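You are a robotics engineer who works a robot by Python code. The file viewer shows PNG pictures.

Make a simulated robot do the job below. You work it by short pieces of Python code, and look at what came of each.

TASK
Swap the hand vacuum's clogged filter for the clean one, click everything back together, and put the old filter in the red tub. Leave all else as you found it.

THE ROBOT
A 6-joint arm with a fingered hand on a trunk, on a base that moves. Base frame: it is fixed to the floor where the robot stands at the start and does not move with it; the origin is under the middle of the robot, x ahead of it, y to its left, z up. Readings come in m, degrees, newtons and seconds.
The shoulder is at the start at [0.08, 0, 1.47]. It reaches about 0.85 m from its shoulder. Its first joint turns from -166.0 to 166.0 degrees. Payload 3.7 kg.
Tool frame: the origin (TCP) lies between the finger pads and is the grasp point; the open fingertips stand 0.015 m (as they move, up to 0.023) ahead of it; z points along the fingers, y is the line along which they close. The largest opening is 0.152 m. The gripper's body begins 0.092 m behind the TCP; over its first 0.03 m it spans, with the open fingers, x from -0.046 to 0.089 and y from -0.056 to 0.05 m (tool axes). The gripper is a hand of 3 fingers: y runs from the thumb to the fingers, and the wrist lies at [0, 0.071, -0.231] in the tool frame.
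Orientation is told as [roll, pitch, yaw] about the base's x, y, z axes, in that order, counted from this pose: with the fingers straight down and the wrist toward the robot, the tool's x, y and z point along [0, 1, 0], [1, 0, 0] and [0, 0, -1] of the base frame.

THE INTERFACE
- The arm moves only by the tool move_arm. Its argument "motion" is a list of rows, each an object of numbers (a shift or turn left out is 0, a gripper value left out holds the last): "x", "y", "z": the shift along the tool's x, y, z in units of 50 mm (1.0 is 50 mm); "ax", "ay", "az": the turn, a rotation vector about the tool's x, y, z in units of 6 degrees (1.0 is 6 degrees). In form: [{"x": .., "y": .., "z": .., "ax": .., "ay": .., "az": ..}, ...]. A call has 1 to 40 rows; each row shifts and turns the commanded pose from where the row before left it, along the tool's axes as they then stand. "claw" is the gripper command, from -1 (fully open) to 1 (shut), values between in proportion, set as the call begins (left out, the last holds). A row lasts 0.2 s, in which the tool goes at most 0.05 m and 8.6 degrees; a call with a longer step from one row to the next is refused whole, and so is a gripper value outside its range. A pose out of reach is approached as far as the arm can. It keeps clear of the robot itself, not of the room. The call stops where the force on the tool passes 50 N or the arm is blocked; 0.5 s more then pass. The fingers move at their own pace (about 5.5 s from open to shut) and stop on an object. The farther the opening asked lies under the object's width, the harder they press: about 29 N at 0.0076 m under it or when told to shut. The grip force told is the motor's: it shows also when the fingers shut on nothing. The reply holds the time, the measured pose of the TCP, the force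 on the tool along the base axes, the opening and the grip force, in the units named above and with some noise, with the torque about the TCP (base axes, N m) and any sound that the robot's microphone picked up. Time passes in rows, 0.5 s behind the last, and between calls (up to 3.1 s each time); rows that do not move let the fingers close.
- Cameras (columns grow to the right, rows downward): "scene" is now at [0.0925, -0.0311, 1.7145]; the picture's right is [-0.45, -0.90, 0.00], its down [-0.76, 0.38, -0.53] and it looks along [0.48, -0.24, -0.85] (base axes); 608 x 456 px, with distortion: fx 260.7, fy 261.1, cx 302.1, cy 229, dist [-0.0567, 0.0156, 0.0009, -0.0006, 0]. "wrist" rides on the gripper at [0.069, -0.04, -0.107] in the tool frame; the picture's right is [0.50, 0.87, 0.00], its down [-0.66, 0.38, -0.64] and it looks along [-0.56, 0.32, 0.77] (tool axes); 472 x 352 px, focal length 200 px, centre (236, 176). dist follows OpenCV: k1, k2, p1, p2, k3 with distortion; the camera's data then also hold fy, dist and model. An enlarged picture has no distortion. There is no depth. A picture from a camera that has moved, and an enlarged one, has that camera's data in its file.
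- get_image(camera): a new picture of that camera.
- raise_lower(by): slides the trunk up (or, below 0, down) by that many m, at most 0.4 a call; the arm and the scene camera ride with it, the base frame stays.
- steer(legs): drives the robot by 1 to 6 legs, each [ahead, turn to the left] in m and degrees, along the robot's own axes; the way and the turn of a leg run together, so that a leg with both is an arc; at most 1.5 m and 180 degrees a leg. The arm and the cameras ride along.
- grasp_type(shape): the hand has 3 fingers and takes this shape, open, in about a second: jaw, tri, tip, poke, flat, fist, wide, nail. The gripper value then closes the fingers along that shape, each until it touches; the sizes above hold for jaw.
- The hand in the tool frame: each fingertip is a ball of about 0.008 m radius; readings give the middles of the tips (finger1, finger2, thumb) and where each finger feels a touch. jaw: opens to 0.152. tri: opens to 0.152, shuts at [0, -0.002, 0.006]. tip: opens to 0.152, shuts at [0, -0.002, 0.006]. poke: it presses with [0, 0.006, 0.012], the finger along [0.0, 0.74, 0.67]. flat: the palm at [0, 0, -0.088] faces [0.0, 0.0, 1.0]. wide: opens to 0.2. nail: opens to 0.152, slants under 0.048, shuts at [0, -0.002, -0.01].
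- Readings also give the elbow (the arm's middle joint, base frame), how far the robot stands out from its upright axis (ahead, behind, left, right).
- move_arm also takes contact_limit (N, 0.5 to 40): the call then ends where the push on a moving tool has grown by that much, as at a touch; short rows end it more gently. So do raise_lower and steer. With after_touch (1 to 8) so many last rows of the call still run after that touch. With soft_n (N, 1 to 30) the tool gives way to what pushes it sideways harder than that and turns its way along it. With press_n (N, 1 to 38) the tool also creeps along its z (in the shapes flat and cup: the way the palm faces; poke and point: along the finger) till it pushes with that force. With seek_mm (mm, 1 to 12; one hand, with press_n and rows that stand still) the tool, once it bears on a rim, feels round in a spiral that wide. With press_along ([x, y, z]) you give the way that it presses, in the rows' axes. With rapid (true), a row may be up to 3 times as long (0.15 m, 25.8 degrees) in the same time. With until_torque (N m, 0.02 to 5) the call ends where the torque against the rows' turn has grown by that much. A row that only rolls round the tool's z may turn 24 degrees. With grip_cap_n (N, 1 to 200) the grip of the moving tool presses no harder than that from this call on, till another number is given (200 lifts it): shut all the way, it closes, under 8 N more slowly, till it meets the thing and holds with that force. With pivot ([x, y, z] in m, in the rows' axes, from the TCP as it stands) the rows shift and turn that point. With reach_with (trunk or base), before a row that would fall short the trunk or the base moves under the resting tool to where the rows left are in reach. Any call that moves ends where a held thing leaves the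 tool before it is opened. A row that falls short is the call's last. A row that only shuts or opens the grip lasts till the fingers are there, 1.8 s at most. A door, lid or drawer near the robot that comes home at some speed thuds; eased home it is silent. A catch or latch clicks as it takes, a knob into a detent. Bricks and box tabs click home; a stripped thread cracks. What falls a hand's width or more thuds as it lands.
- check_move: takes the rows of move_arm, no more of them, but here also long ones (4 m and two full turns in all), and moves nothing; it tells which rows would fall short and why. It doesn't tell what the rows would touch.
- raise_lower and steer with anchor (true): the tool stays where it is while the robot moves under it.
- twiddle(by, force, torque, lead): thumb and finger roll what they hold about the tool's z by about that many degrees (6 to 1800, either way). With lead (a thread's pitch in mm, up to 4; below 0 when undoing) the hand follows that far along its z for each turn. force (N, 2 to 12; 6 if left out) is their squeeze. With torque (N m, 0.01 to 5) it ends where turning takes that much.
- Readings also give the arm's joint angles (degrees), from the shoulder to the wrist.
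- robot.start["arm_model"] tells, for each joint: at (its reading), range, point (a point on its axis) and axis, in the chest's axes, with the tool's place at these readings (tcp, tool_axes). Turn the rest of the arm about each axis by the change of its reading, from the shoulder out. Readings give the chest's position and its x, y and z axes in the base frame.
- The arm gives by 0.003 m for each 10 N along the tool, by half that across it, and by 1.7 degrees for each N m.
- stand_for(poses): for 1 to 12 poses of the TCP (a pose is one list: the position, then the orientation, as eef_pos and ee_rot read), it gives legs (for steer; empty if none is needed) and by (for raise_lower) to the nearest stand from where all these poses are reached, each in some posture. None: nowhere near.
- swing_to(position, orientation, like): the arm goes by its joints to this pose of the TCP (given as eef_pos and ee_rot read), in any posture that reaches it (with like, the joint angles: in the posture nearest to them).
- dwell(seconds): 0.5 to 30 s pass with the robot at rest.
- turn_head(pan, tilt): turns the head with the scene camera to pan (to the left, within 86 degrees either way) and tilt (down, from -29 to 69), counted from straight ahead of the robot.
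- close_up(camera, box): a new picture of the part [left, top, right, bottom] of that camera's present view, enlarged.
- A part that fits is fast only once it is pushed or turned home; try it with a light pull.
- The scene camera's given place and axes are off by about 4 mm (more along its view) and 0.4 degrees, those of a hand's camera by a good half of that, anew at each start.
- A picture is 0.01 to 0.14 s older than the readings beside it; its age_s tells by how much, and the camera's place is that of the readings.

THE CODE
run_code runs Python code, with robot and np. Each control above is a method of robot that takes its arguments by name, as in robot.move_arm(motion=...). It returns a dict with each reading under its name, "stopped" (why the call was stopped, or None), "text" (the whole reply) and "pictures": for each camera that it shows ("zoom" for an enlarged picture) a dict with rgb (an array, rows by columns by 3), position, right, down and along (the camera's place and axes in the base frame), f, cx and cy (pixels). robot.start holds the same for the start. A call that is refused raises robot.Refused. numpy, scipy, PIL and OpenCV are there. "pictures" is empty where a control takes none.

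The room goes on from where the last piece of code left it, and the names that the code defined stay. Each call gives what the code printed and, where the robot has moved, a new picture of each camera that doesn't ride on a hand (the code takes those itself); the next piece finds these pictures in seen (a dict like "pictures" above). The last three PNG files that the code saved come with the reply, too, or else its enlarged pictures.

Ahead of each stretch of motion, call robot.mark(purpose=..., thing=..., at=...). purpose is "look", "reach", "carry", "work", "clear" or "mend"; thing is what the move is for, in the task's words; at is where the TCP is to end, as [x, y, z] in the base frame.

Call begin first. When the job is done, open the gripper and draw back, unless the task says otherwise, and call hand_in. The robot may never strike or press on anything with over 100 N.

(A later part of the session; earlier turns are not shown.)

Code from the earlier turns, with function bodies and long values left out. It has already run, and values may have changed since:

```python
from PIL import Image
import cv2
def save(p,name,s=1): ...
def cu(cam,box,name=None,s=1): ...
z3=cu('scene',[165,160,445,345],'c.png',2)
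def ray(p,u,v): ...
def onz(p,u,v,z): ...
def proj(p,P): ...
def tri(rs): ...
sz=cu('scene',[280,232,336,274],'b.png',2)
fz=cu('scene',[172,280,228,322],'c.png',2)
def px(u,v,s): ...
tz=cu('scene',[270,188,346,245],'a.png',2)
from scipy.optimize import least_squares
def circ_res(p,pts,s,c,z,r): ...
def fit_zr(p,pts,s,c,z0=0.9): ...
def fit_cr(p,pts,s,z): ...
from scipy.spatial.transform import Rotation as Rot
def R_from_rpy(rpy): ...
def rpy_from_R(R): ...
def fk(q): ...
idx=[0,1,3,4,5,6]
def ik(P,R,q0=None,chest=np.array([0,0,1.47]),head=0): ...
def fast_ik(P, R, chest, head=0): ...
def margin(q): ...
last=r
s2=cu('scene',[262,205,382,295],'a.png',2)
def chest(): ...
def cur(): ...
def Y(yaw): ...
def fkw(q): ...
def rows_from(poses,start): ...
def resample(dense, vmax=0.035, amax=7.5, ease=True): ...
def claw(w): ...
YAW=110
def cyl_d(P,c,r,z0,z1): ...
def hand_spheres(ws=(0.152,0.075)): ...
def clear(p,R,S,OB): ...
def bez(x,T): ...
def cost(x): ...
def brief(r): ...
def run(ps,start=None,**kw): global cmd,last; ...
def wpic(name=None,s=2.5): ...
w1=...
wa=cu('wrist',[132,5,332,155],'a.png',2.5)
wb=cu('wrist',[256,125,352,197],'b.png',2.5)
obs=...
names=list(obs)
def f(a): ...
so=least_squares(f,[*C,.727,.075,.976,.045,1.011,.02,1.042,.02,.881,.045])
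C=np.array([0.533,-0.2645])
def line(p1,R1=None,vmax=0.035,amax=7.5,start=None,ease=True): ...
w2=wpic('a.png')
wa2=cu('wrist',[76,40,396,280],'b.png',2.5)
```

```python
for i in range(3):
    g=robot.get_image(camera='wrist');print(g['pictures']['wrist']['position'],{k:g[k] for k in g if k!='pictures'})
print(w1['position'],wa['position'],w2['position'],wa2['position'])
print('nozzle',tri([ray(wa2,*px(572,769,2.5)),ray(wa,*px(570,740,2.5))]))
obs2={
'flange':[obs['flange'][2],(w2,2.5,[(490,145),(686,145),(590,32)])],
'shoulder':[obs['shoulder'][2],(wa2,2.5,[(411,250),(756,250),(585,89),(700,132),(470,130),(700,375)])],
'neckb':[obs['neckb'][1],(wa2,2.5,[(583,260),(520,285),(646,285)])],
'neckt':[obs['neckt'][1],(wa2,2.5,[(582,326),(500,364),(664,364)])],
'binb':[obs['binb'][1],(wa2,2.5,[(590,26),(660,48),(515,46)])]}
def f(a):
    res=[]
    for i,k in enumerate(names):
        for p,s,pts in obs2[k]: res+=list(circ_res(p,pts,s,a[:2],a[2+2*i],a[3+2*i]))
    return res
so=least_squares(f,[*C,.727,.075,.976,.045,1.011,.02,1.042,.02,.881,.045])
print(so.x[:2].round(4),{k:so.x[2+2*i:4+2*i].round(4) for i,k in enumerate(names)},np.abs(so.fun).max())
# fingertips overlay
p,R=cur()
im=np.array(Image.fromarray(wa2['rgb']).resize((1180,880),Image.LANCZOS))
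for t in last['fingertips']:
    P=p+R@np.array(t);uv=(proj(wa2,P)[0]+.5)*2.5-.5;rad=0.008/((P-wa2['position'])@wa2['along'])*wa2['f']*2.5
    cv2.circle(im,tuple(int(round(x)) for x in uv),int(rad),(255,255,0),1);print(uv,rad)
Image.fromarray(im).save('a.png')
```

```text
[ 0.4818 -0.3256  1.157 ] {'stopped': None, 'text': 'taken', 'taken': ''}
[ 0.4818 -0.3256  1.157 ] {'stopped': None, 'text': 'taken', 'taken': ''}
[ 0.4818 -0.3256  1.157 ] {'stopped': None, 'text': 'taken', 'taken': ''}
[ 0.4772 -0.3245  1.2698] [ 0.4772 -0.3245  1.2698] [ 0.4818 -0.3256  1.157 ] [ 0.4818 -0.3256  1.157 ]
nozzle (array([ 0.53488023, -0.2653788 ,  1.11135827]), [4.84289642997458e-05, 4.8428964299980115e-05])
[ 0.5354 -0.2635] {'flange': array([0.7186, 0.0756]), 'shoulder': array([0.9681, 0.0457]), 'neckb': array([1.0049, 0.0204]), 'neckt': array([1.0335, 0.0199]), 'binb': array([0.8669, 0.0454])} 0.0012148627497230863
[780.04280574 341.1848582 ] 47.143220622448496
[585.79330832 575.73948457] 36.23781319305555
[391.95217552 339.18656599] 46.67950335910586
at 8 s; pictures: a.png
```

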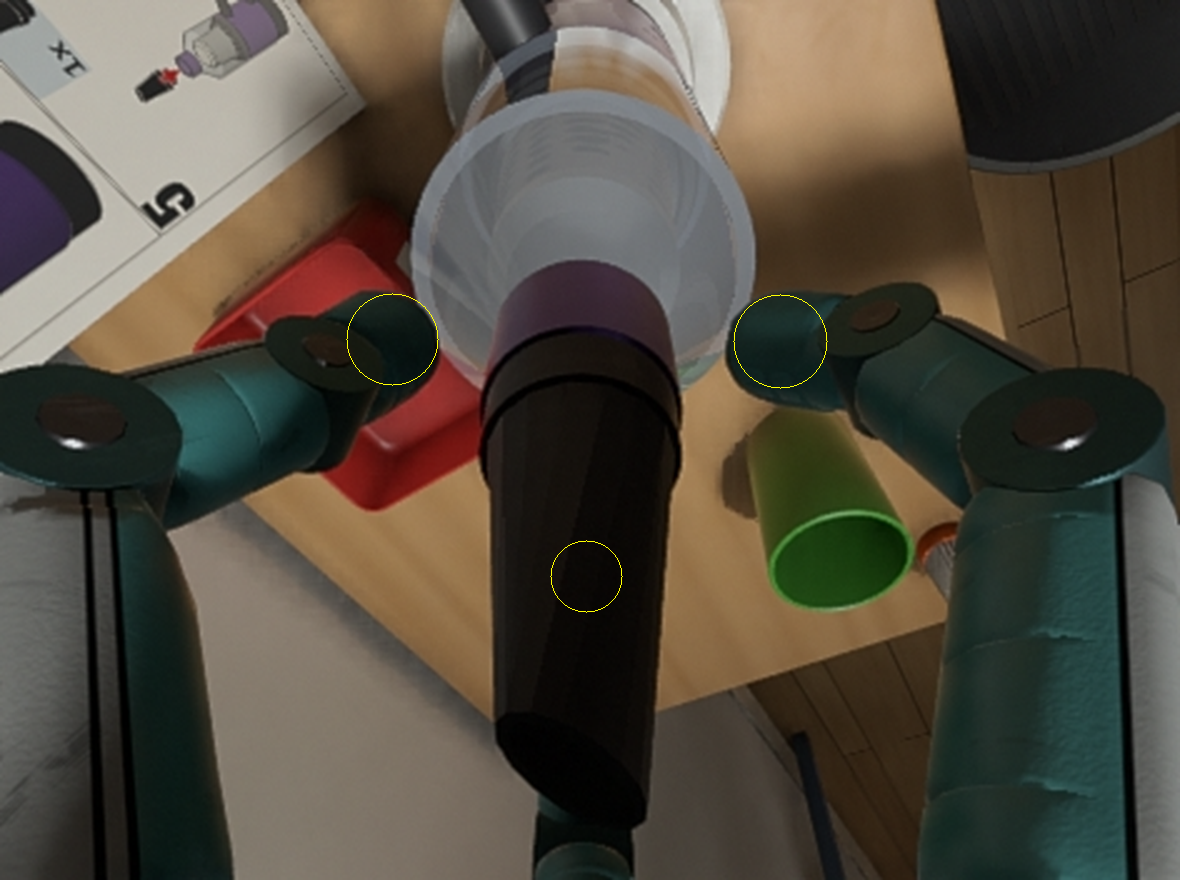

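```python
C=np.array([0.5345,-0.264])
def still(n,**kw):
    global last
    r=robot.move_arm(motion=[{'x':0}]*n,**kw);last=r;brief(r);return r
robot.mark(purpose='reach',thing="hand vacuum's dust bin",at=[*C,1.027])
r=run(line([*C,1.027],Y(YAW),vmax=0.008),contact_limit=5)
if r['stopped'] is None:
    r=still(3,claw=1)
    print(r['text'])
w3=cu('wrist',[76,40,396,280],'b.png',2.5)
```

```text
{'stopped': None, 't': 9.0, 'eef_pos': [0.5357, -0.2645, 1.0274], 'ee_rot': [0.0, -0.1, 109.6], 'ft_force': [-0.3, -0.7, -0.1], 'moment': [-0.02, -0.03, 0.02], 'gripper_width': 0.0589, 'grasp_force': 0.1, 'shape': 'jaw', 'fingertips': [[0.0331, 0.0188, 0.0056], [-0.0333, 0.0187, 0.0062], [-0.0002, -0.0384, 0.0071]], 'joint angles': [30.3, 19.9, 0.0, 99.4, -24.5, -87.1, -145.7], "joints allow a turn about the tool's z of": [60.0, -20.0], 'trunk travel left (down, up)': [-0.83, 0.01], 'chest position': [0.0904, -0.0002, 1.4688]}
{'stopped': None, 't': 11.7, 'eef_pos': [0.5361, -0.2644, 1.0269], 'ee_rot': [0.1, -0.1, 109.5], 'ft_force': [-0.5, 0.0, -2.0], 'mean force': [-0.03, -0.47, 0.11], 'moment': [-0.03, -0.01, -0.04], 'gripper_width': 0.0347, 'grasp_force': 28.7, 'shape': 'jaw', 'fingertips': [[0.0232, 0.0125, 0.0055], [-0.0187, 0.0105, 0.005], [0.0002, -0.0253, 0.0059]], 'touch': [[0.0193, 0.0096, 0.0062], [-0.0151, 0.0093, 0.0052], [0.0004, -0.0199, 0.0066]], 'joint angles': [30.2, 20.0, 0.0, 99.3, -24.7, -87.1, -145.5], "joints allow a turn about the tool's z of": [60.0, -20.0], 'trunk travel left (down, up)': [-0.83, 0.01], 'chest position': [0.0908, -0.0005, 1.4687]}
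t: 11.7
eef_pos: [0.5361, -0.2644, 1.0269]
ee_rot: [0.1, -0.1, 109.5]
ft_force: [-0.5, 0.0, -2.0]
mean force: [-0.03, -0.47, 0.11]
moment: [-0.03, -0.01, -0.04]
gripper_width: 0.0347
grasp_force: 28.7
shape: jaw
fingertips: [[0.0232, 0.0125, 0.0055], [-0.0187, 0.0105, 0.005], [0.0002, -0.0253, 0.0059]]
touch: [[0.0193, 0.0096, 0.0062], [-0.0151, 0.0093, 0.0052], [0.0004, -0.0199, 0.0066]]
joint angles: [30.2, 20.0, 0.0, 99.3, -24.7, -87.1, -145.5]
elbow: [0.301, -0.0765, 1.1606]
joints allow a turn about the tool's z of: [60.0, -20.0]
trunk travel left (down, up): [-0.83, 0.01]
robot x, y, heading: [0.0883, -0.0018, 0.2]
stands out: [0.498, 0.268, 0.304, 0.352]
chest position: [0.0908, -0.0005, 1.4687]
chest axes: [[1.0, 0.0019, -0.0003], [-0.0019, 1.0, 0.0003], [0.0003, -0.0003, 1.0]]
head pan, tilt: [-26.5, 57.8]
at 12 s; pictures: scene, b.png
```

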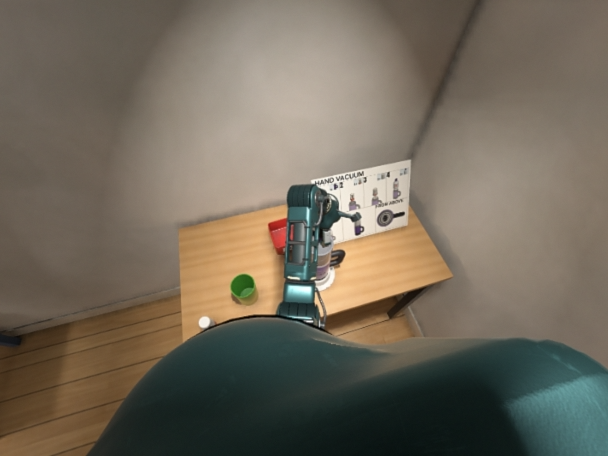

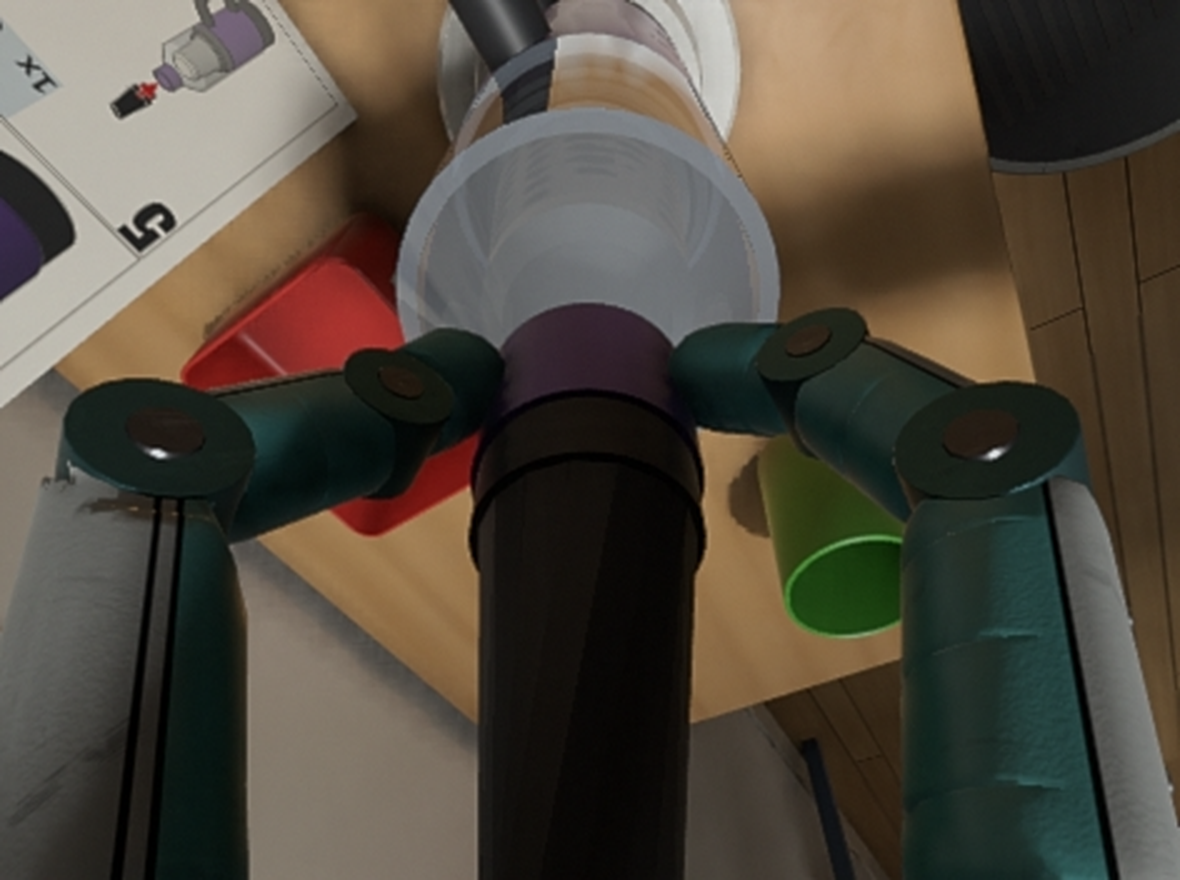

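```python
def circum(T):
    T=np.array(T)[:,:2];A=2*(T[1:]-T[0]);b=(T[1:]**2).sum(1)-(T[0]**2).sum();c=np.linalg.solve(A,b);return c,np.linalg.norm(T[0]-c)
def heldc():
    c,rad=circum(last['fingertips']);p,R=cur();return (p+R@np.array([*c,0.006])).round(4),c.round(4),round(rad,4)
print(heldc()); bin_grasp=(cur(),last['fingertips'])
def zrows(dzs): return [{'z':float(-d/0.05)} for d in dzs]
def up(dzs,**kw):
    global last
    r=robot.move_arm(motion=zrows(dzs),**kw);last=r;brief(r);return r
robot.mark(purpose='work',thing="hand vacuum's dust bin",at=[*C,1.047])
r=up([0.002]*10)
w4=cu('wrist',[76,40,396,280],'b.png',2.5)
```

```text
(array([ 0.5337, -0.2663,  1.0209]), array([ 0.0028, -0.001 ]), np.float64(0.0244))
{'stopped': None, 't': 14.9, 'eef_pos': [0.5351, -0.2633, 1.0484], 'ee_rot': [0.0, -0.1, 109.7], 'ft_force': [-0.1, -0.3, -1.0], 'moment': [0.02, -0.01, -0.02], 'gripper_width': 0.0347, 'grasp_force': 29.1, 'shape': 'jaw', 'fingertips': [[0.0232, 0.0125, 0.0055], [-0.0185, 0.0096, 0.0056], [0.0002, -0.0253, 0.0059]], 'touch': [[0.0201, 0.0114, 0.0059], [-0.0142, 0.009, 0.0056], [0.0005, -0.0201, 0.0058]], 'joint angles': [30.2, 21.2, 0.0, 102.2, -24.5, -90.9, -147.3], "joints allow a turn about the tool's z of": [50.0, -20.0], 'trunk travel left (down, up)': [-0.83, 0.01], 'chest position': [0.0905, -0.0003, 1.4688], 'heard': 'pop'}
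at 15 s; pictures: scene, b.png
```

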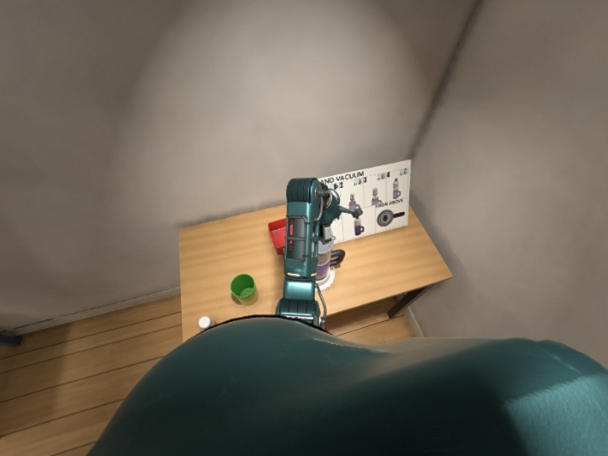

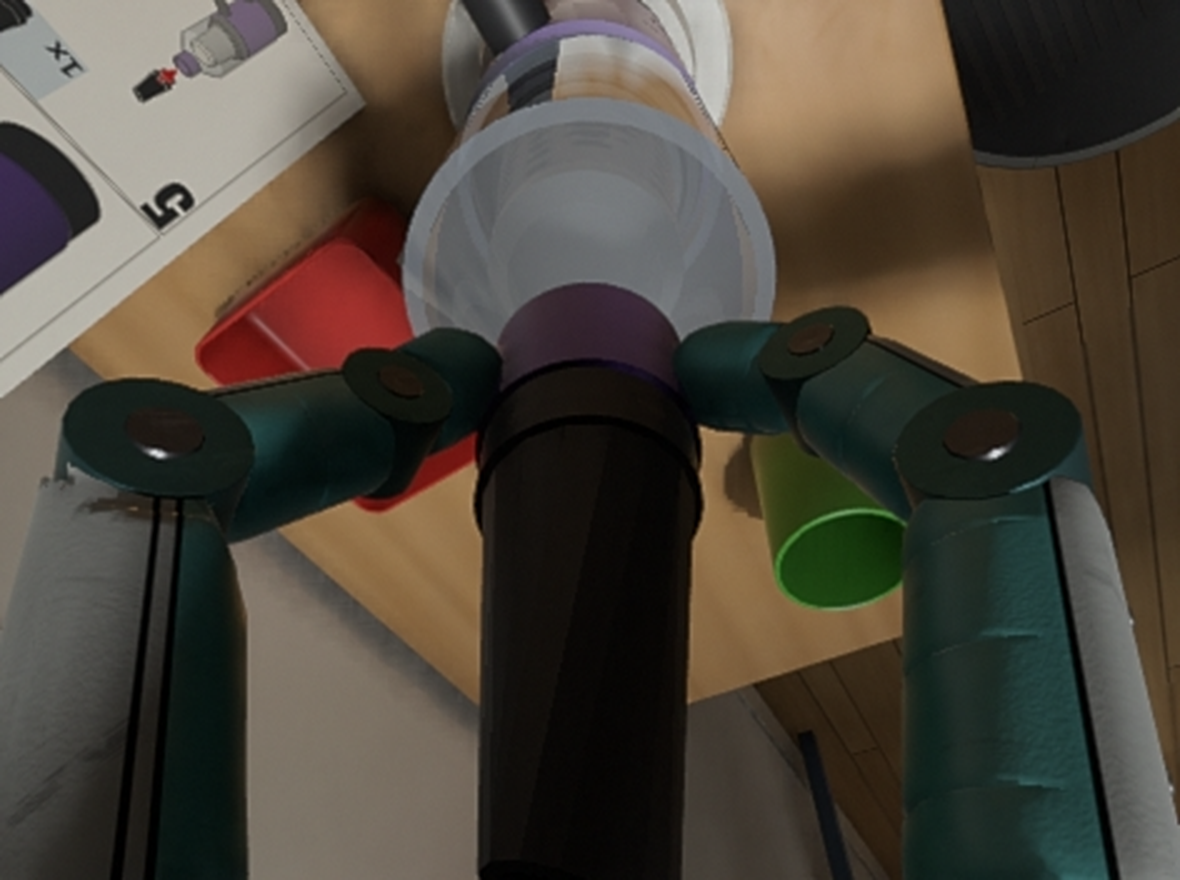

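```python
def fit_cz(p,pts,s,r,z0):
    c0=np.mean([onz(p,*px(u,v,s),z0)[:2] for u,v in pts],0)
    f=least_squares(lambda a:circ_res(p,pts,s,a[:2],a[2],r),[*c0,z0]); return f.x.round(4),np.abs(f.fun).max().round(4)
a,_=fit_cz(w3,[(397,280),(780,280),(588,109),(710,152),(467,152)],2.5,0.0455,0.97);print(a,_,a-bin_grasp[0][0])
a,_=fit_cz(w4,[(403,268),(776,268),(590,97),(710,140),(470,140)],2.5,0.0455,0.98);print(a,_,a-cur()[0])
def smooth_path(way,rad=0.04,n=12):
    # way: list of (p,yaw or R); rounded corners, rotation spread over the non-vertical legs
    P=[np.array(w[0],float) for w in way];Rs=[Y(w[1]) if np.isscalar(w[1]) else w[1] for w in way]
    def sl(a,b,t): return a@Rot.from_rotvec(Rot.from_matrix(a.T@b).as_rotvec()*t).as_matrix()
    out=[(P[0],Rs[0])]
    for i in range(1,len(P)-1):
        ri=rad[i-1] if not np.isscalar(rad) else rad
        l0=np.linalg.norm(P[i]-P[i-1]);l1=np.linalg.norm(P[i+1]-P[i]);r0=min(ri,l0*(1 if i==1 else .5));r1=min(ri,l1*(1 if i==len(P)-2 else .5))
        A=P[i]+(P[i-1]-P[i])*r0/l0;B=P[i]+(P[i+1]-P[i])*r1/l1
        RA=sl(Rs[i],Rs[i-1],r0/l0);RB=sl(Rs[i],Rs[i+1],r1/l1)
        for t in np.linspace(0,1,n):
            out.append(((1-t)**2*A+2*t*(1-t)*P[i]+t*t*B,sl(sl(RA,Rs[i],t),sl(Rs[i],RB,t),t)))
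    out.append((P[-1],Rs[-1]));return out
def check(ps,show=True):
    q=np.array(last['joint angles']);Q=[]
    for p,R in ps:
        q,e=ik(p,R,q,chest());Q.append(q)
        if show: print(p.round(3),rpy_from_R(R).round(0),q[idx].round(0),round(e,4))
    t=robot.check_move(motion=rows_from(ps,cur()))['text'];print(t);return t.startswith('every row')
BP=np.array([0.425,-0.415])
p0,R0_=cur()
way=[(p0,R0_),([p0[0],p0[1],1.165],110),([0.44,-0.41,1.16],97),([*BP,1.0],97),([*BP,0.905],97)]
ps=resample(smooth_path(way,[0.022,0.05,0.05]),vmax=0.028)
check(ps)
```

```text
[ 0.5349 -0.2627  0.9723] 0.0002 [-0.0012  0.0017 -0.0546]
[ 0.5351 -0.2639  0.9854] 0.0002 [ 0.     -0.0006 -0.063 ]
[ 0.535 -0.263  1.062] [ -0.  -0. 110.] [  30.   22.  104.  -25.  -93. -149.] 0.0
[ 0.535 -0.263  1.09 ] [ -0.  -0. 110.] [  30.   25.  107.  -25.  -98. -151.] 0.0
[ 0.535 -0.263  1.117] [ -0.  -0. 110.] [  30.   27.  109.  -25. -103. -153.] 0.0
[ 0.535 -0.263  1.145] [ -0.  -0. 110.] [  30.   30.  111.  -26. -107. -155.] 0.0
[ 0.527 -0.276  1.164] [  0.  -0. 109.] [  32.   33.  112.  -26. -110. -157.] 0.0
[ 0.512 -0.299  1.164] [  0.   0. 107.] [  36.   33.  112.  -24. -109. -158.] 0.0
[ 0.497 -0.322  1.163] [  0.   0. 105.] [  39.   33.  111.  -23. -108. -159.] 0.0
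[ 0.482 -0.346  1.162] [  0.   0. 103.] [  43.   34.  109.  -22. -107. -159.] 0.0
[ 0.467 -0.369  1.161] [  0.   0. 101.] [  47.   35.  107.  -21. -106. -160.] 0.0
[ 0.452 -0.391  1.155] [ 0.  0. 99.] [  50.   35.  105.  -20. -103. -160.] 0.0
[ 0.441 -0.406  1.137] [ 0.  0. 97.] [  52.   34.  102.  -19.  -99. -159.] 0.0
[ 0.435 -0.412  1.111] [ 0.  0. 97.] [  53.   31.  100.  -19.  -95. -158.] 0.0
[ 0.433 -0.412  1.083] [ 0.  0. 97.] [  53.   29.   98.  -19.  -90. -157.] 0.0
[ 0.43  -0.413  1.056] [ 0.  0. 97.] [  54.   27.   95.  -18.  -86. -155.] 0.0
[ 0.428 -0.414  1.029] [ 0.  0. 97.] [  54.   25.   92.  -18.  -81. -154.] 0.0
[ 0.426 -0.415  1.001] [ 0.  0. 97.] [  54.   23.   88.  -19.  -76. -153.] 0.0
[ 0.425 -0.415  0.974] [ 0.  0. 97.] [  54.   22.   84.  -19.  -71. -151.] 0.0
[ 0.425 -0.415  0.946] [ 0.  0. 97.] [  54.   22.   78.  -20.  -65. -149.] 0.0
[ 0.425 -0.415  0.919] [ 0.  0. 97.] [  54.   22.   72.  -21.  -60. -146.] 0.0
[ 0.425 -0.415  0.905] [ 0.  0. 97.] [  54.   22.   69.  -22.  -57. -145.] 0.0
every row is in reach
fingertips at the last pose, as now bent (base frame): [[0.4, -0.406, 0.899], [0.441, -0.404, 0.9], [0.428, -0.441, 0.899]]
at 15 s; pictures: scene
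```

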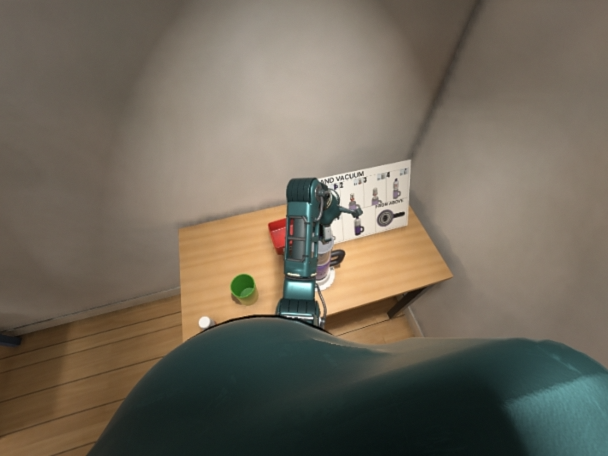

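```python
BP=np.array([0.422,-0.428])
print('handle',onz(w2,*px(490,0,2.5),0.85),onz(w1,*px(510,0,2.5),0.85),'edge',onz(w2,*px(806,0,2.5),0.72),onz(w2,*px(848,208,2.5),0.72))
p0,R0_=cur()
way=[(p0,R0_),([p0[0],p0[1],1.167],110),([*BP,1.162],96),([*BP,0.902],96)]
ps=resample(smooth_path(way,[0.022,0.07]),vmax=0.028)
if check(ps,False):
    robot.mark(purpose='carry',thing="hand vacuum's dust bin",at=[*BP,0.882])
    r=run(ps)
    w5=wpic('a.png')
    if r['stopped'] is None:
        r=up([-0.003]*11,contact_limit=3)
        w6=wpic('b.png')
    sc=cu('scene',[280,215,400,305],'c.png',2)
```

```text
handle [ 0.51226518 -0.3600891   0.85      ] [ 0.50958676 -0.36385885  0.85      ] edge [ 0.36583963 -0.24162656  0.72      ] [ 0.39414059 -0.09796758  0.72      ]
every row is in reach
fingertips at the last pose, as now bent (base frame): [[0.398, -0.419, 0.896], [0.439, -0.418, 0.897], [0.424, -0.455, 0.896]]
{'stopped': None, 't': 19.6, 'eef_pos': [0.4203, -0.4303, 0.9013], 'ee_rot': [0.1, 0.2, 96.0], 'ft_force': [0.2, 0.3, -1.8], 'moment': [-0.01, 0.0, 0.01], 'gripper_width': 0.035, 'grasp_force': 29.1, 'shape': 'jaw', 'fingertips': [[0.0232, 0.0125, 0.0055], [-0.0185, 0.0104, 0.0044], [0.0002, -0.0253, 0.0059]], 'touch': [[0.0194, 0.0104, 0.0064], [-0.0144, 0.0079, 0.0048], [0.0011, -0.0198, 0.0064]], 'joint angles': [56.0, 24.5, 0.0, 64.1, -22.1, -54.1, -144.5], "joints allow a turn about the tool's z of": [60.0, -20.0], 'trunk travel left (down, up)': [-0.83, 0.01], 'chest position': [0.0902, -0.0005, 1.4695]}
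{'stopped': "stopped in row 11: the force on the tool changed by as much as was asked; the commanded pose now lies on the row's line, as far along as the tool got", 't': 22.4, 'eef_pos': [0.4215, -0.431, 0.875], 'ee_rot': [0.1, 0.2, 96.0], 'ft_force': [0.2, 0.2, -1.3], 'moment': [-0.02, 0.03, 0.01], 'gripper_width': 0.0352, 'grasp_force': 28.8, 'shape': 'jaw', 'fingertips': [[0.0232, 0.0125, 0.0055], [-0.0185, 0.0104, 0.0044], [0.0002, -0.0253, 0.0059]], 'touch': [[0.0181, 0.0109, 0.0062], [-0.0141, 0.0079, 0.0052], [0.0015, -0.0197, 0.0064]], 'joint angles': [55.9, 25.8, 0.0, 56.1, -24.3, -48.0, -141.1], "joints allow a turn about the tool's z of": [50.0, -20.0], 'trunk travel left (down, up)': [-0.83, 0.01], 'chest position': [0.0903, -0.0005, 1.4695], 'stopped in row 11': "the force on the tool changed by as much as was asked; the commanded pose now lies on the row's line, as far along as the tool got"}
at 22 s; pictures: scene, a.png, b.png, c.png
```

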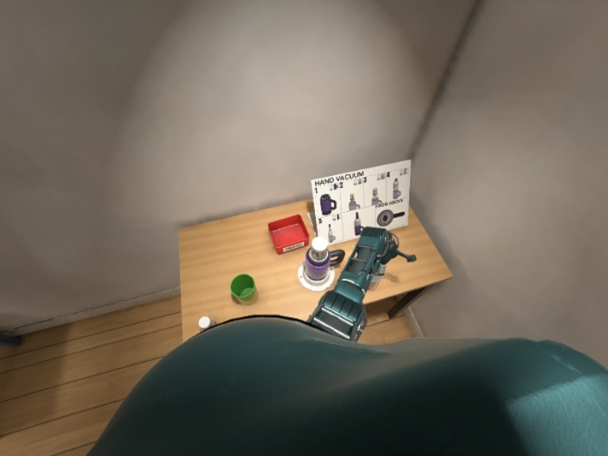

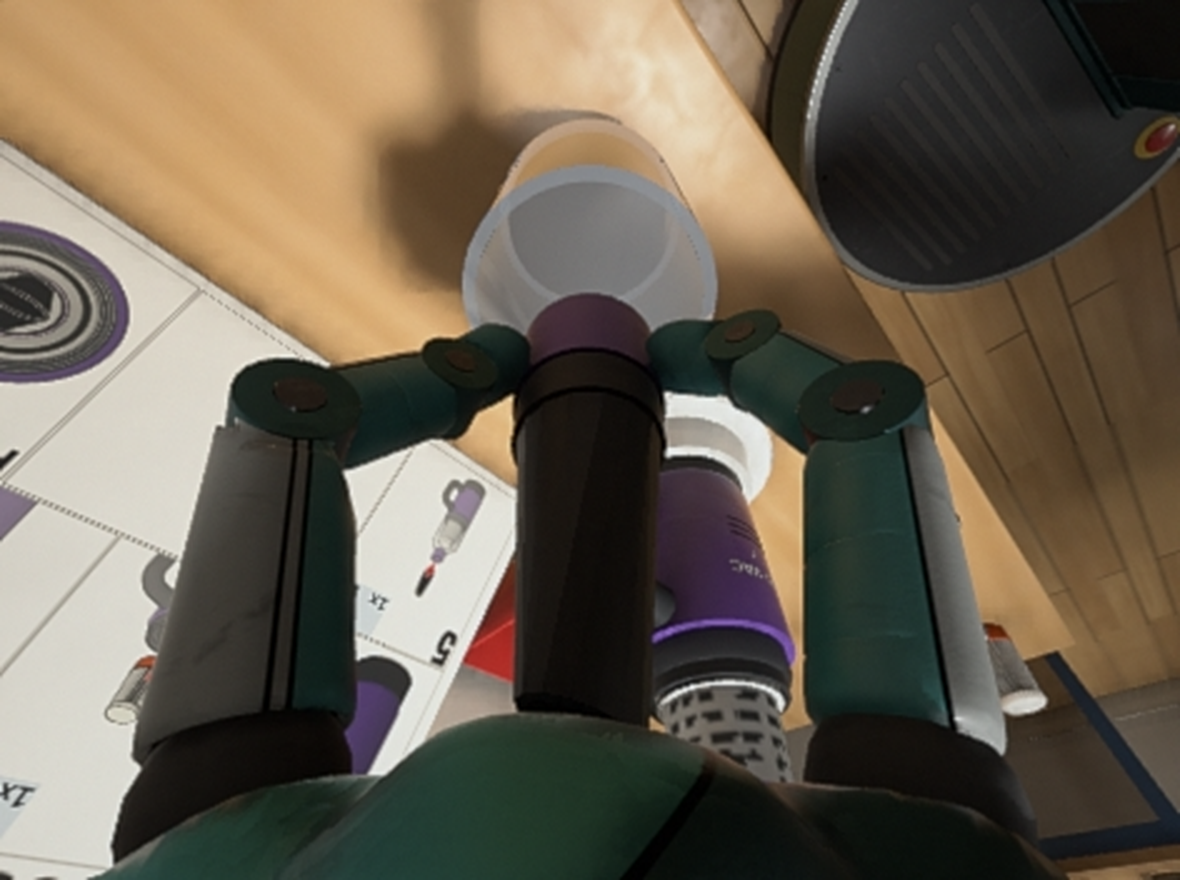

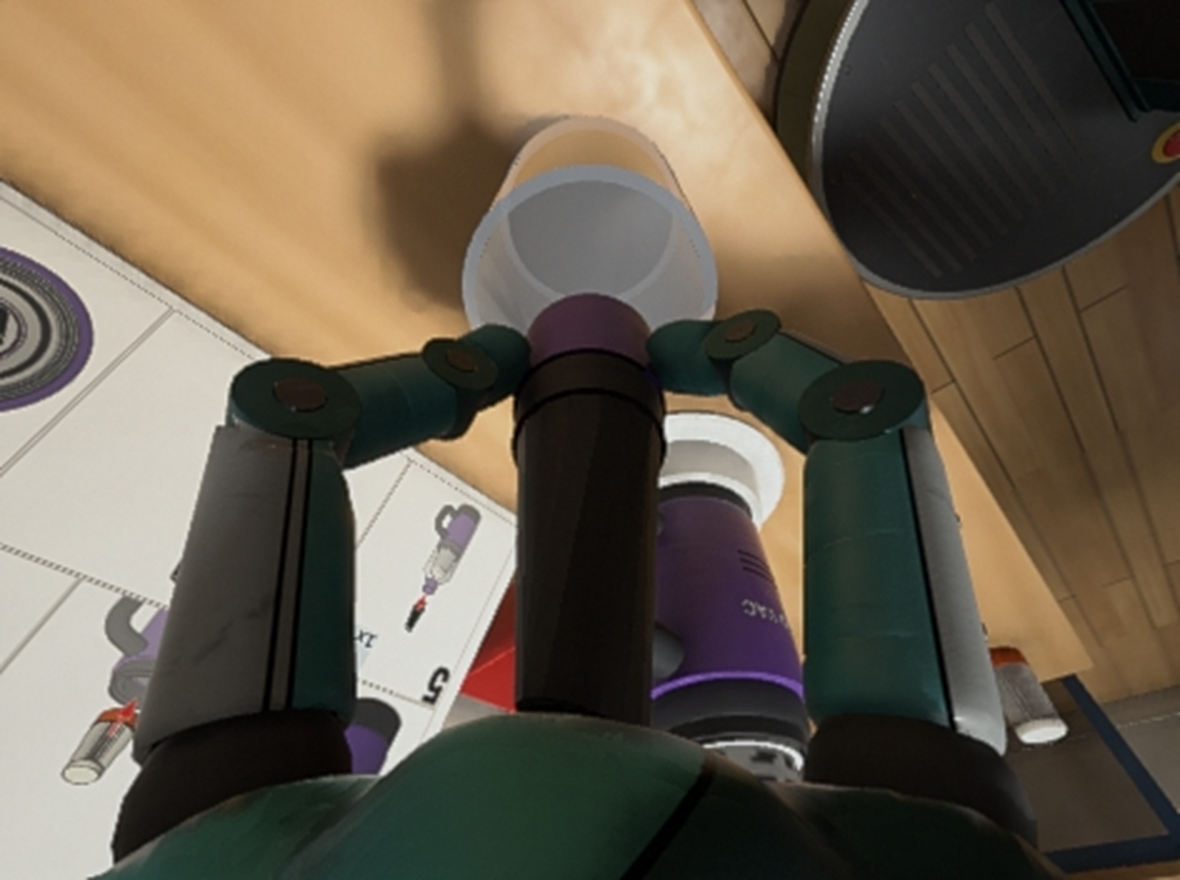

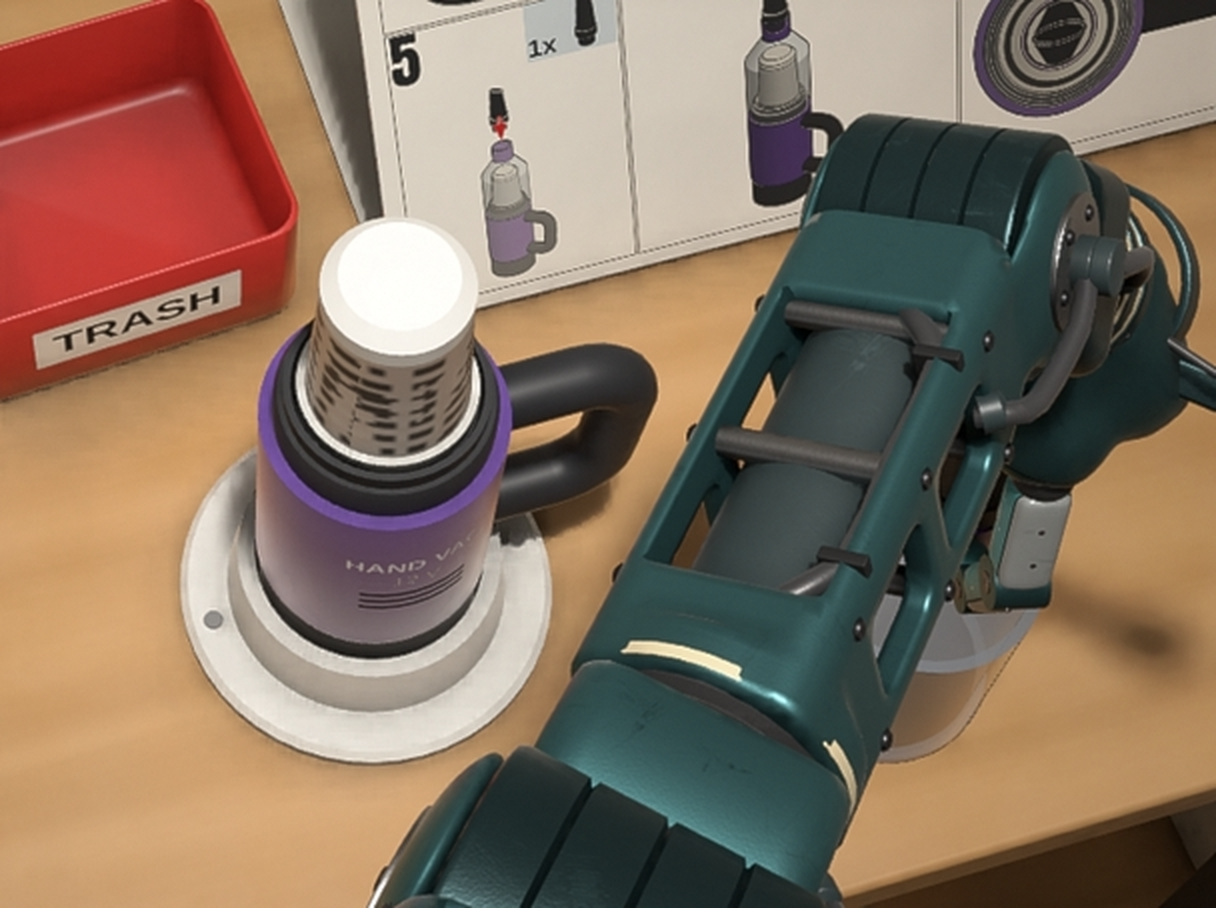

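```python
bin_park=(cur(),heldc());print(bin_park)
sh=cu('scene',[287,232,351,280],'a.png',2)
print('edge',onz(w6,*px(693,0,2.5),0.715),onz(w6,*px(1090,668,2.5),0.715))
print('table corner',tri([ray(w6,*px(1092,668,2.5)),ray(z3,*px(57,795,2))]))
print('card line',tri([ray(w6,*px(409,461,2.5)),ray(w2,*px(322,10,2.5))]))
save(w5,'b.png',2.5)
Image.fromarray(w5['rgb'][200:330,220:350]).resize((1040,1040),Image.LANCZOS).save('b.png')
```

```text
((array([ 0.4215, -0.431 ,  0.875 ]), array([[-0.99452102, -0.10452783, -0.0013709 ],
       [-0.10452225,  0.99451584, -0.00365396],
       [ 0.00174532, -0.00349065, -0.99999238]])), (array([ 0.4186, -0.4324,  0.869 ]), array([ 0.003 , -0.0011]), np.float64(0.0244)))
edge [ 0.32658433 -0.44645899  0.715     ] [0.47656868 0.30725814 0.715     ]
table corner (array([0.46730657, 0.29822592, 0.71651787]), [0.006656414853740136, 0.00665641485374015])
card line (array([ 0.61096764, -0.44033846,  0.73331659]), [0.001463918647057872, 0.0014639186470578824])
at 22 s; pictures: a.png, b.png
```

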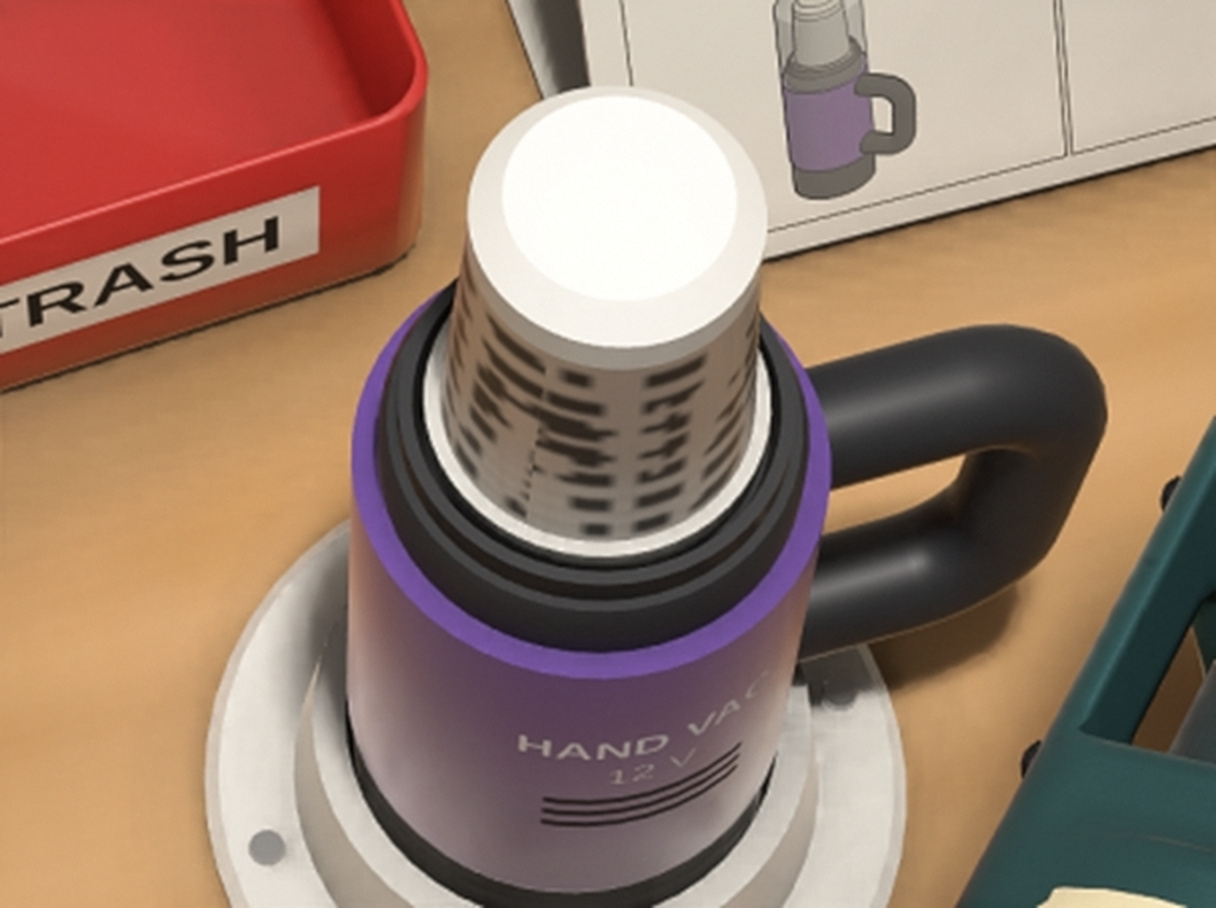

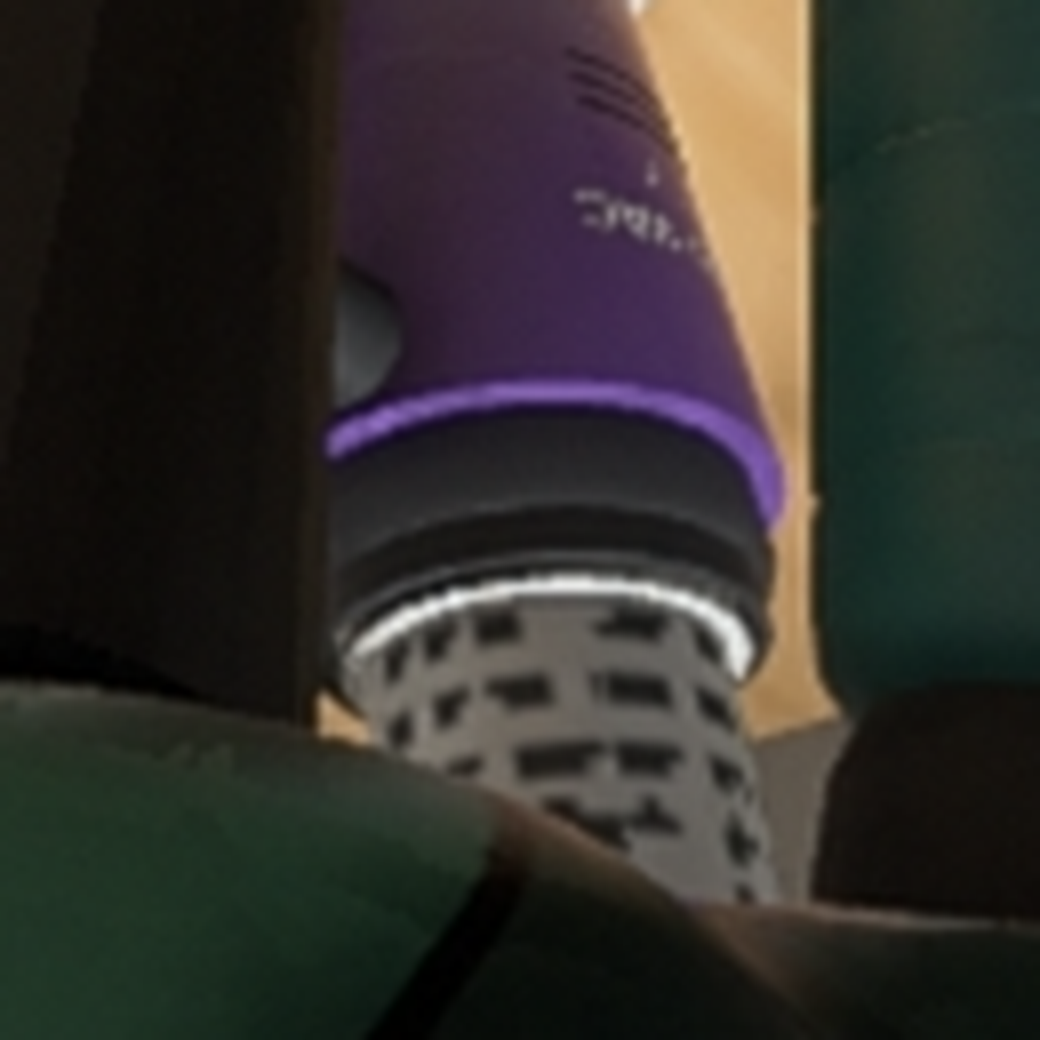

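```python
def cr(pts): return [((u+.5)/8-.5+220,(v+.5)/8-.5+200) for u,v in pts]
C=np.array([0.535,-0.264])
def fit_z(p,pts,s,c,r,z0):
    def f(a):
        th=np.linspace(0,2*np.pi,720);uv=proj(p,np.c_[c[0]+r*np.cos(th),c[1]+r*np.sin(th),np.full(720,a[0])])
        return [np.linalg.norm(uv-np.array(px(u,v,s)),axis=1).min() for u,v in pts]
    zs=np.arange(z0-.02,z0+.02,.0002);e=[np.mean(f([z])) for z in zs];return zs[np.argmin(e)].round(4),min(e)
zb,e=fit_z(w5,cr([(550,378),(350,418),(720,412),(783,490)]),1,C,0.0455,0.875);print('body top',zb,e)
a,e=fit_cr(sh,[(351,455),(832,465),(590,679),(430,620),(760,617)],2,zb);print(a,e);Cs=a[:2]
print('black ring',fit_zr(sh,[(385,420),(809,425),(595,612)],2,Cs,.89))
print('black ring2',fit_zr(sh,[(398,405),(802,408),(598,586)],2,Cs,.89))
print('white rim',fit_zr(sh,[(423,395),(773,400),(598,557)],2,Cs,.89))
print('shroud base',fit_zr(sh,[(443,400),(755,402),(600,541)],2,Cs,.89))
print('shroud top edge',fit_zr(sh,[(468,215),(767,218),(620,348)],2,Cs,.96))
print('shroud top flat',fit_zr(sh,[(502,197),(738,198),(620,300),(620,96)],2,Cs,.97))
print('white rim wrist',fit_z(w5,cr([(570,575),(400,618),(720,615)]),1,C,0.0325,0.895))
```

```text
body top 0.876 0.28413060804845086
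[ 0.5281 -0.266   0.0453] 0.0004
black ring (array([0.8926, 0.0394]), np.float64(0.0004))
black ring2 (array([0.8994, 0.0374]), np.float64(0.0007))
white rim (array([0.9006, 0.0323]), np.float64(0.0002))
shroud base (array([0.9001, 0.0288]), np.float64(0.0004))
shroud top edge (array([0.9696, 0.0258]), np.float64(0.0001))
shroud top flat (array([0.9762, 0.0201]), np.float64(0.0002))
white rim wrist (np.float64(0.9012), np.float64(0.4595984180176487))
at 22 s; pictures: none, as the robot has not moved
```

```python
robot.mark(purpose='clear',thing="hand vacuum's dust bin",at=[0.4215,-0.431,1.0])
r=still(1,claw=claw(0.08))
w7=cu('wrist',[76,40,396,280],'a.png',2.5); bin_rel=cur()
p0,R0_=cur()
way=[(p0,R0_),([p0[0],p0[1],1.02],96),([*C,1.025],110),([*C,0.985],110)]
ps=resample(smooth_path(way,[0.04,0.035]),vmax=0.032)
if check(ps,False):
    robot.mark(purpose='reach',thing="filter's shroud",at=[*C,0.946])
    r=run(ps)
    w8=cu('wrist',[116,40,356,220],'b.png',2.5)
    sc=cu('scene',[310,225,430,315],'c.png',2)
```

```text
{'stopped': None, 't': 23.9, 'eef_pos': [0.4213, -0.4307, 0.8748], 'ee_rot': [0.1, 0.3, 95.9], 'ft_force': [0.0, -1.5, -0.5], 'mean force': [-0.14, -0.06, -0.02], 'moment': [0.01, -0.02, 0.06], 'gripper_width': 0.0797, 'grasp_force': 0.2, 'shape': 'jaw', 'fingertips': [[0.0422, 0.0238, 0.0064], [-0.0421, 0.0237, 0.0061], [-0.0002, -0.0484, 0.0057]], 'joint angles': [55.9, 25.8, 0.0, 56.1, -24.3, -47.9, -141.0], "joints allow a turn about the tool's z of": [50.0, -20.0], 'trunk travel left (down, up)': [-0.83, 0.01], 'chest position': [0.0902, -0.0002, 1.4695]}
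every row is in reach
fingertips at the last pose, as now bent (base frame): [[0.487, -0.255, 0.98], [0.566, -0.226, 0.98], [0.552, -0.308, 0.98]]
{'stopped': None, 't': 26.9, 'eef_pos': [0.5345, -0.2609, 0.9874], 'ee_rot': [0.1, 0.0, 110.1], 'ft_force': [-0.4, -0.2, 0.1], 'moment': [-0.01, -0.02, 0.01], 'gripper_width': 0.08, 'grasp_force': 0.0, 'shape': 'jaw', 'fingertips': [[0.0422, 0.0238, 0.0064], [-0.0421, 0.0237, 0.0061], [-0.0002, -0.0484, 0.0057]], 'joint angles': [29.9, 17.6, 0.0, 93.8, -24.9, -79.9, -142.5], "joints allow a turn about the tool's z of": [70.0, -20.0], 'trunk travel left (down, up)': [-0.83, 0.01], 'chest position': [0.09, -0.0004, 1.4695]}
at 27 s; pictures: scene, a.png, b.png, c.png
```

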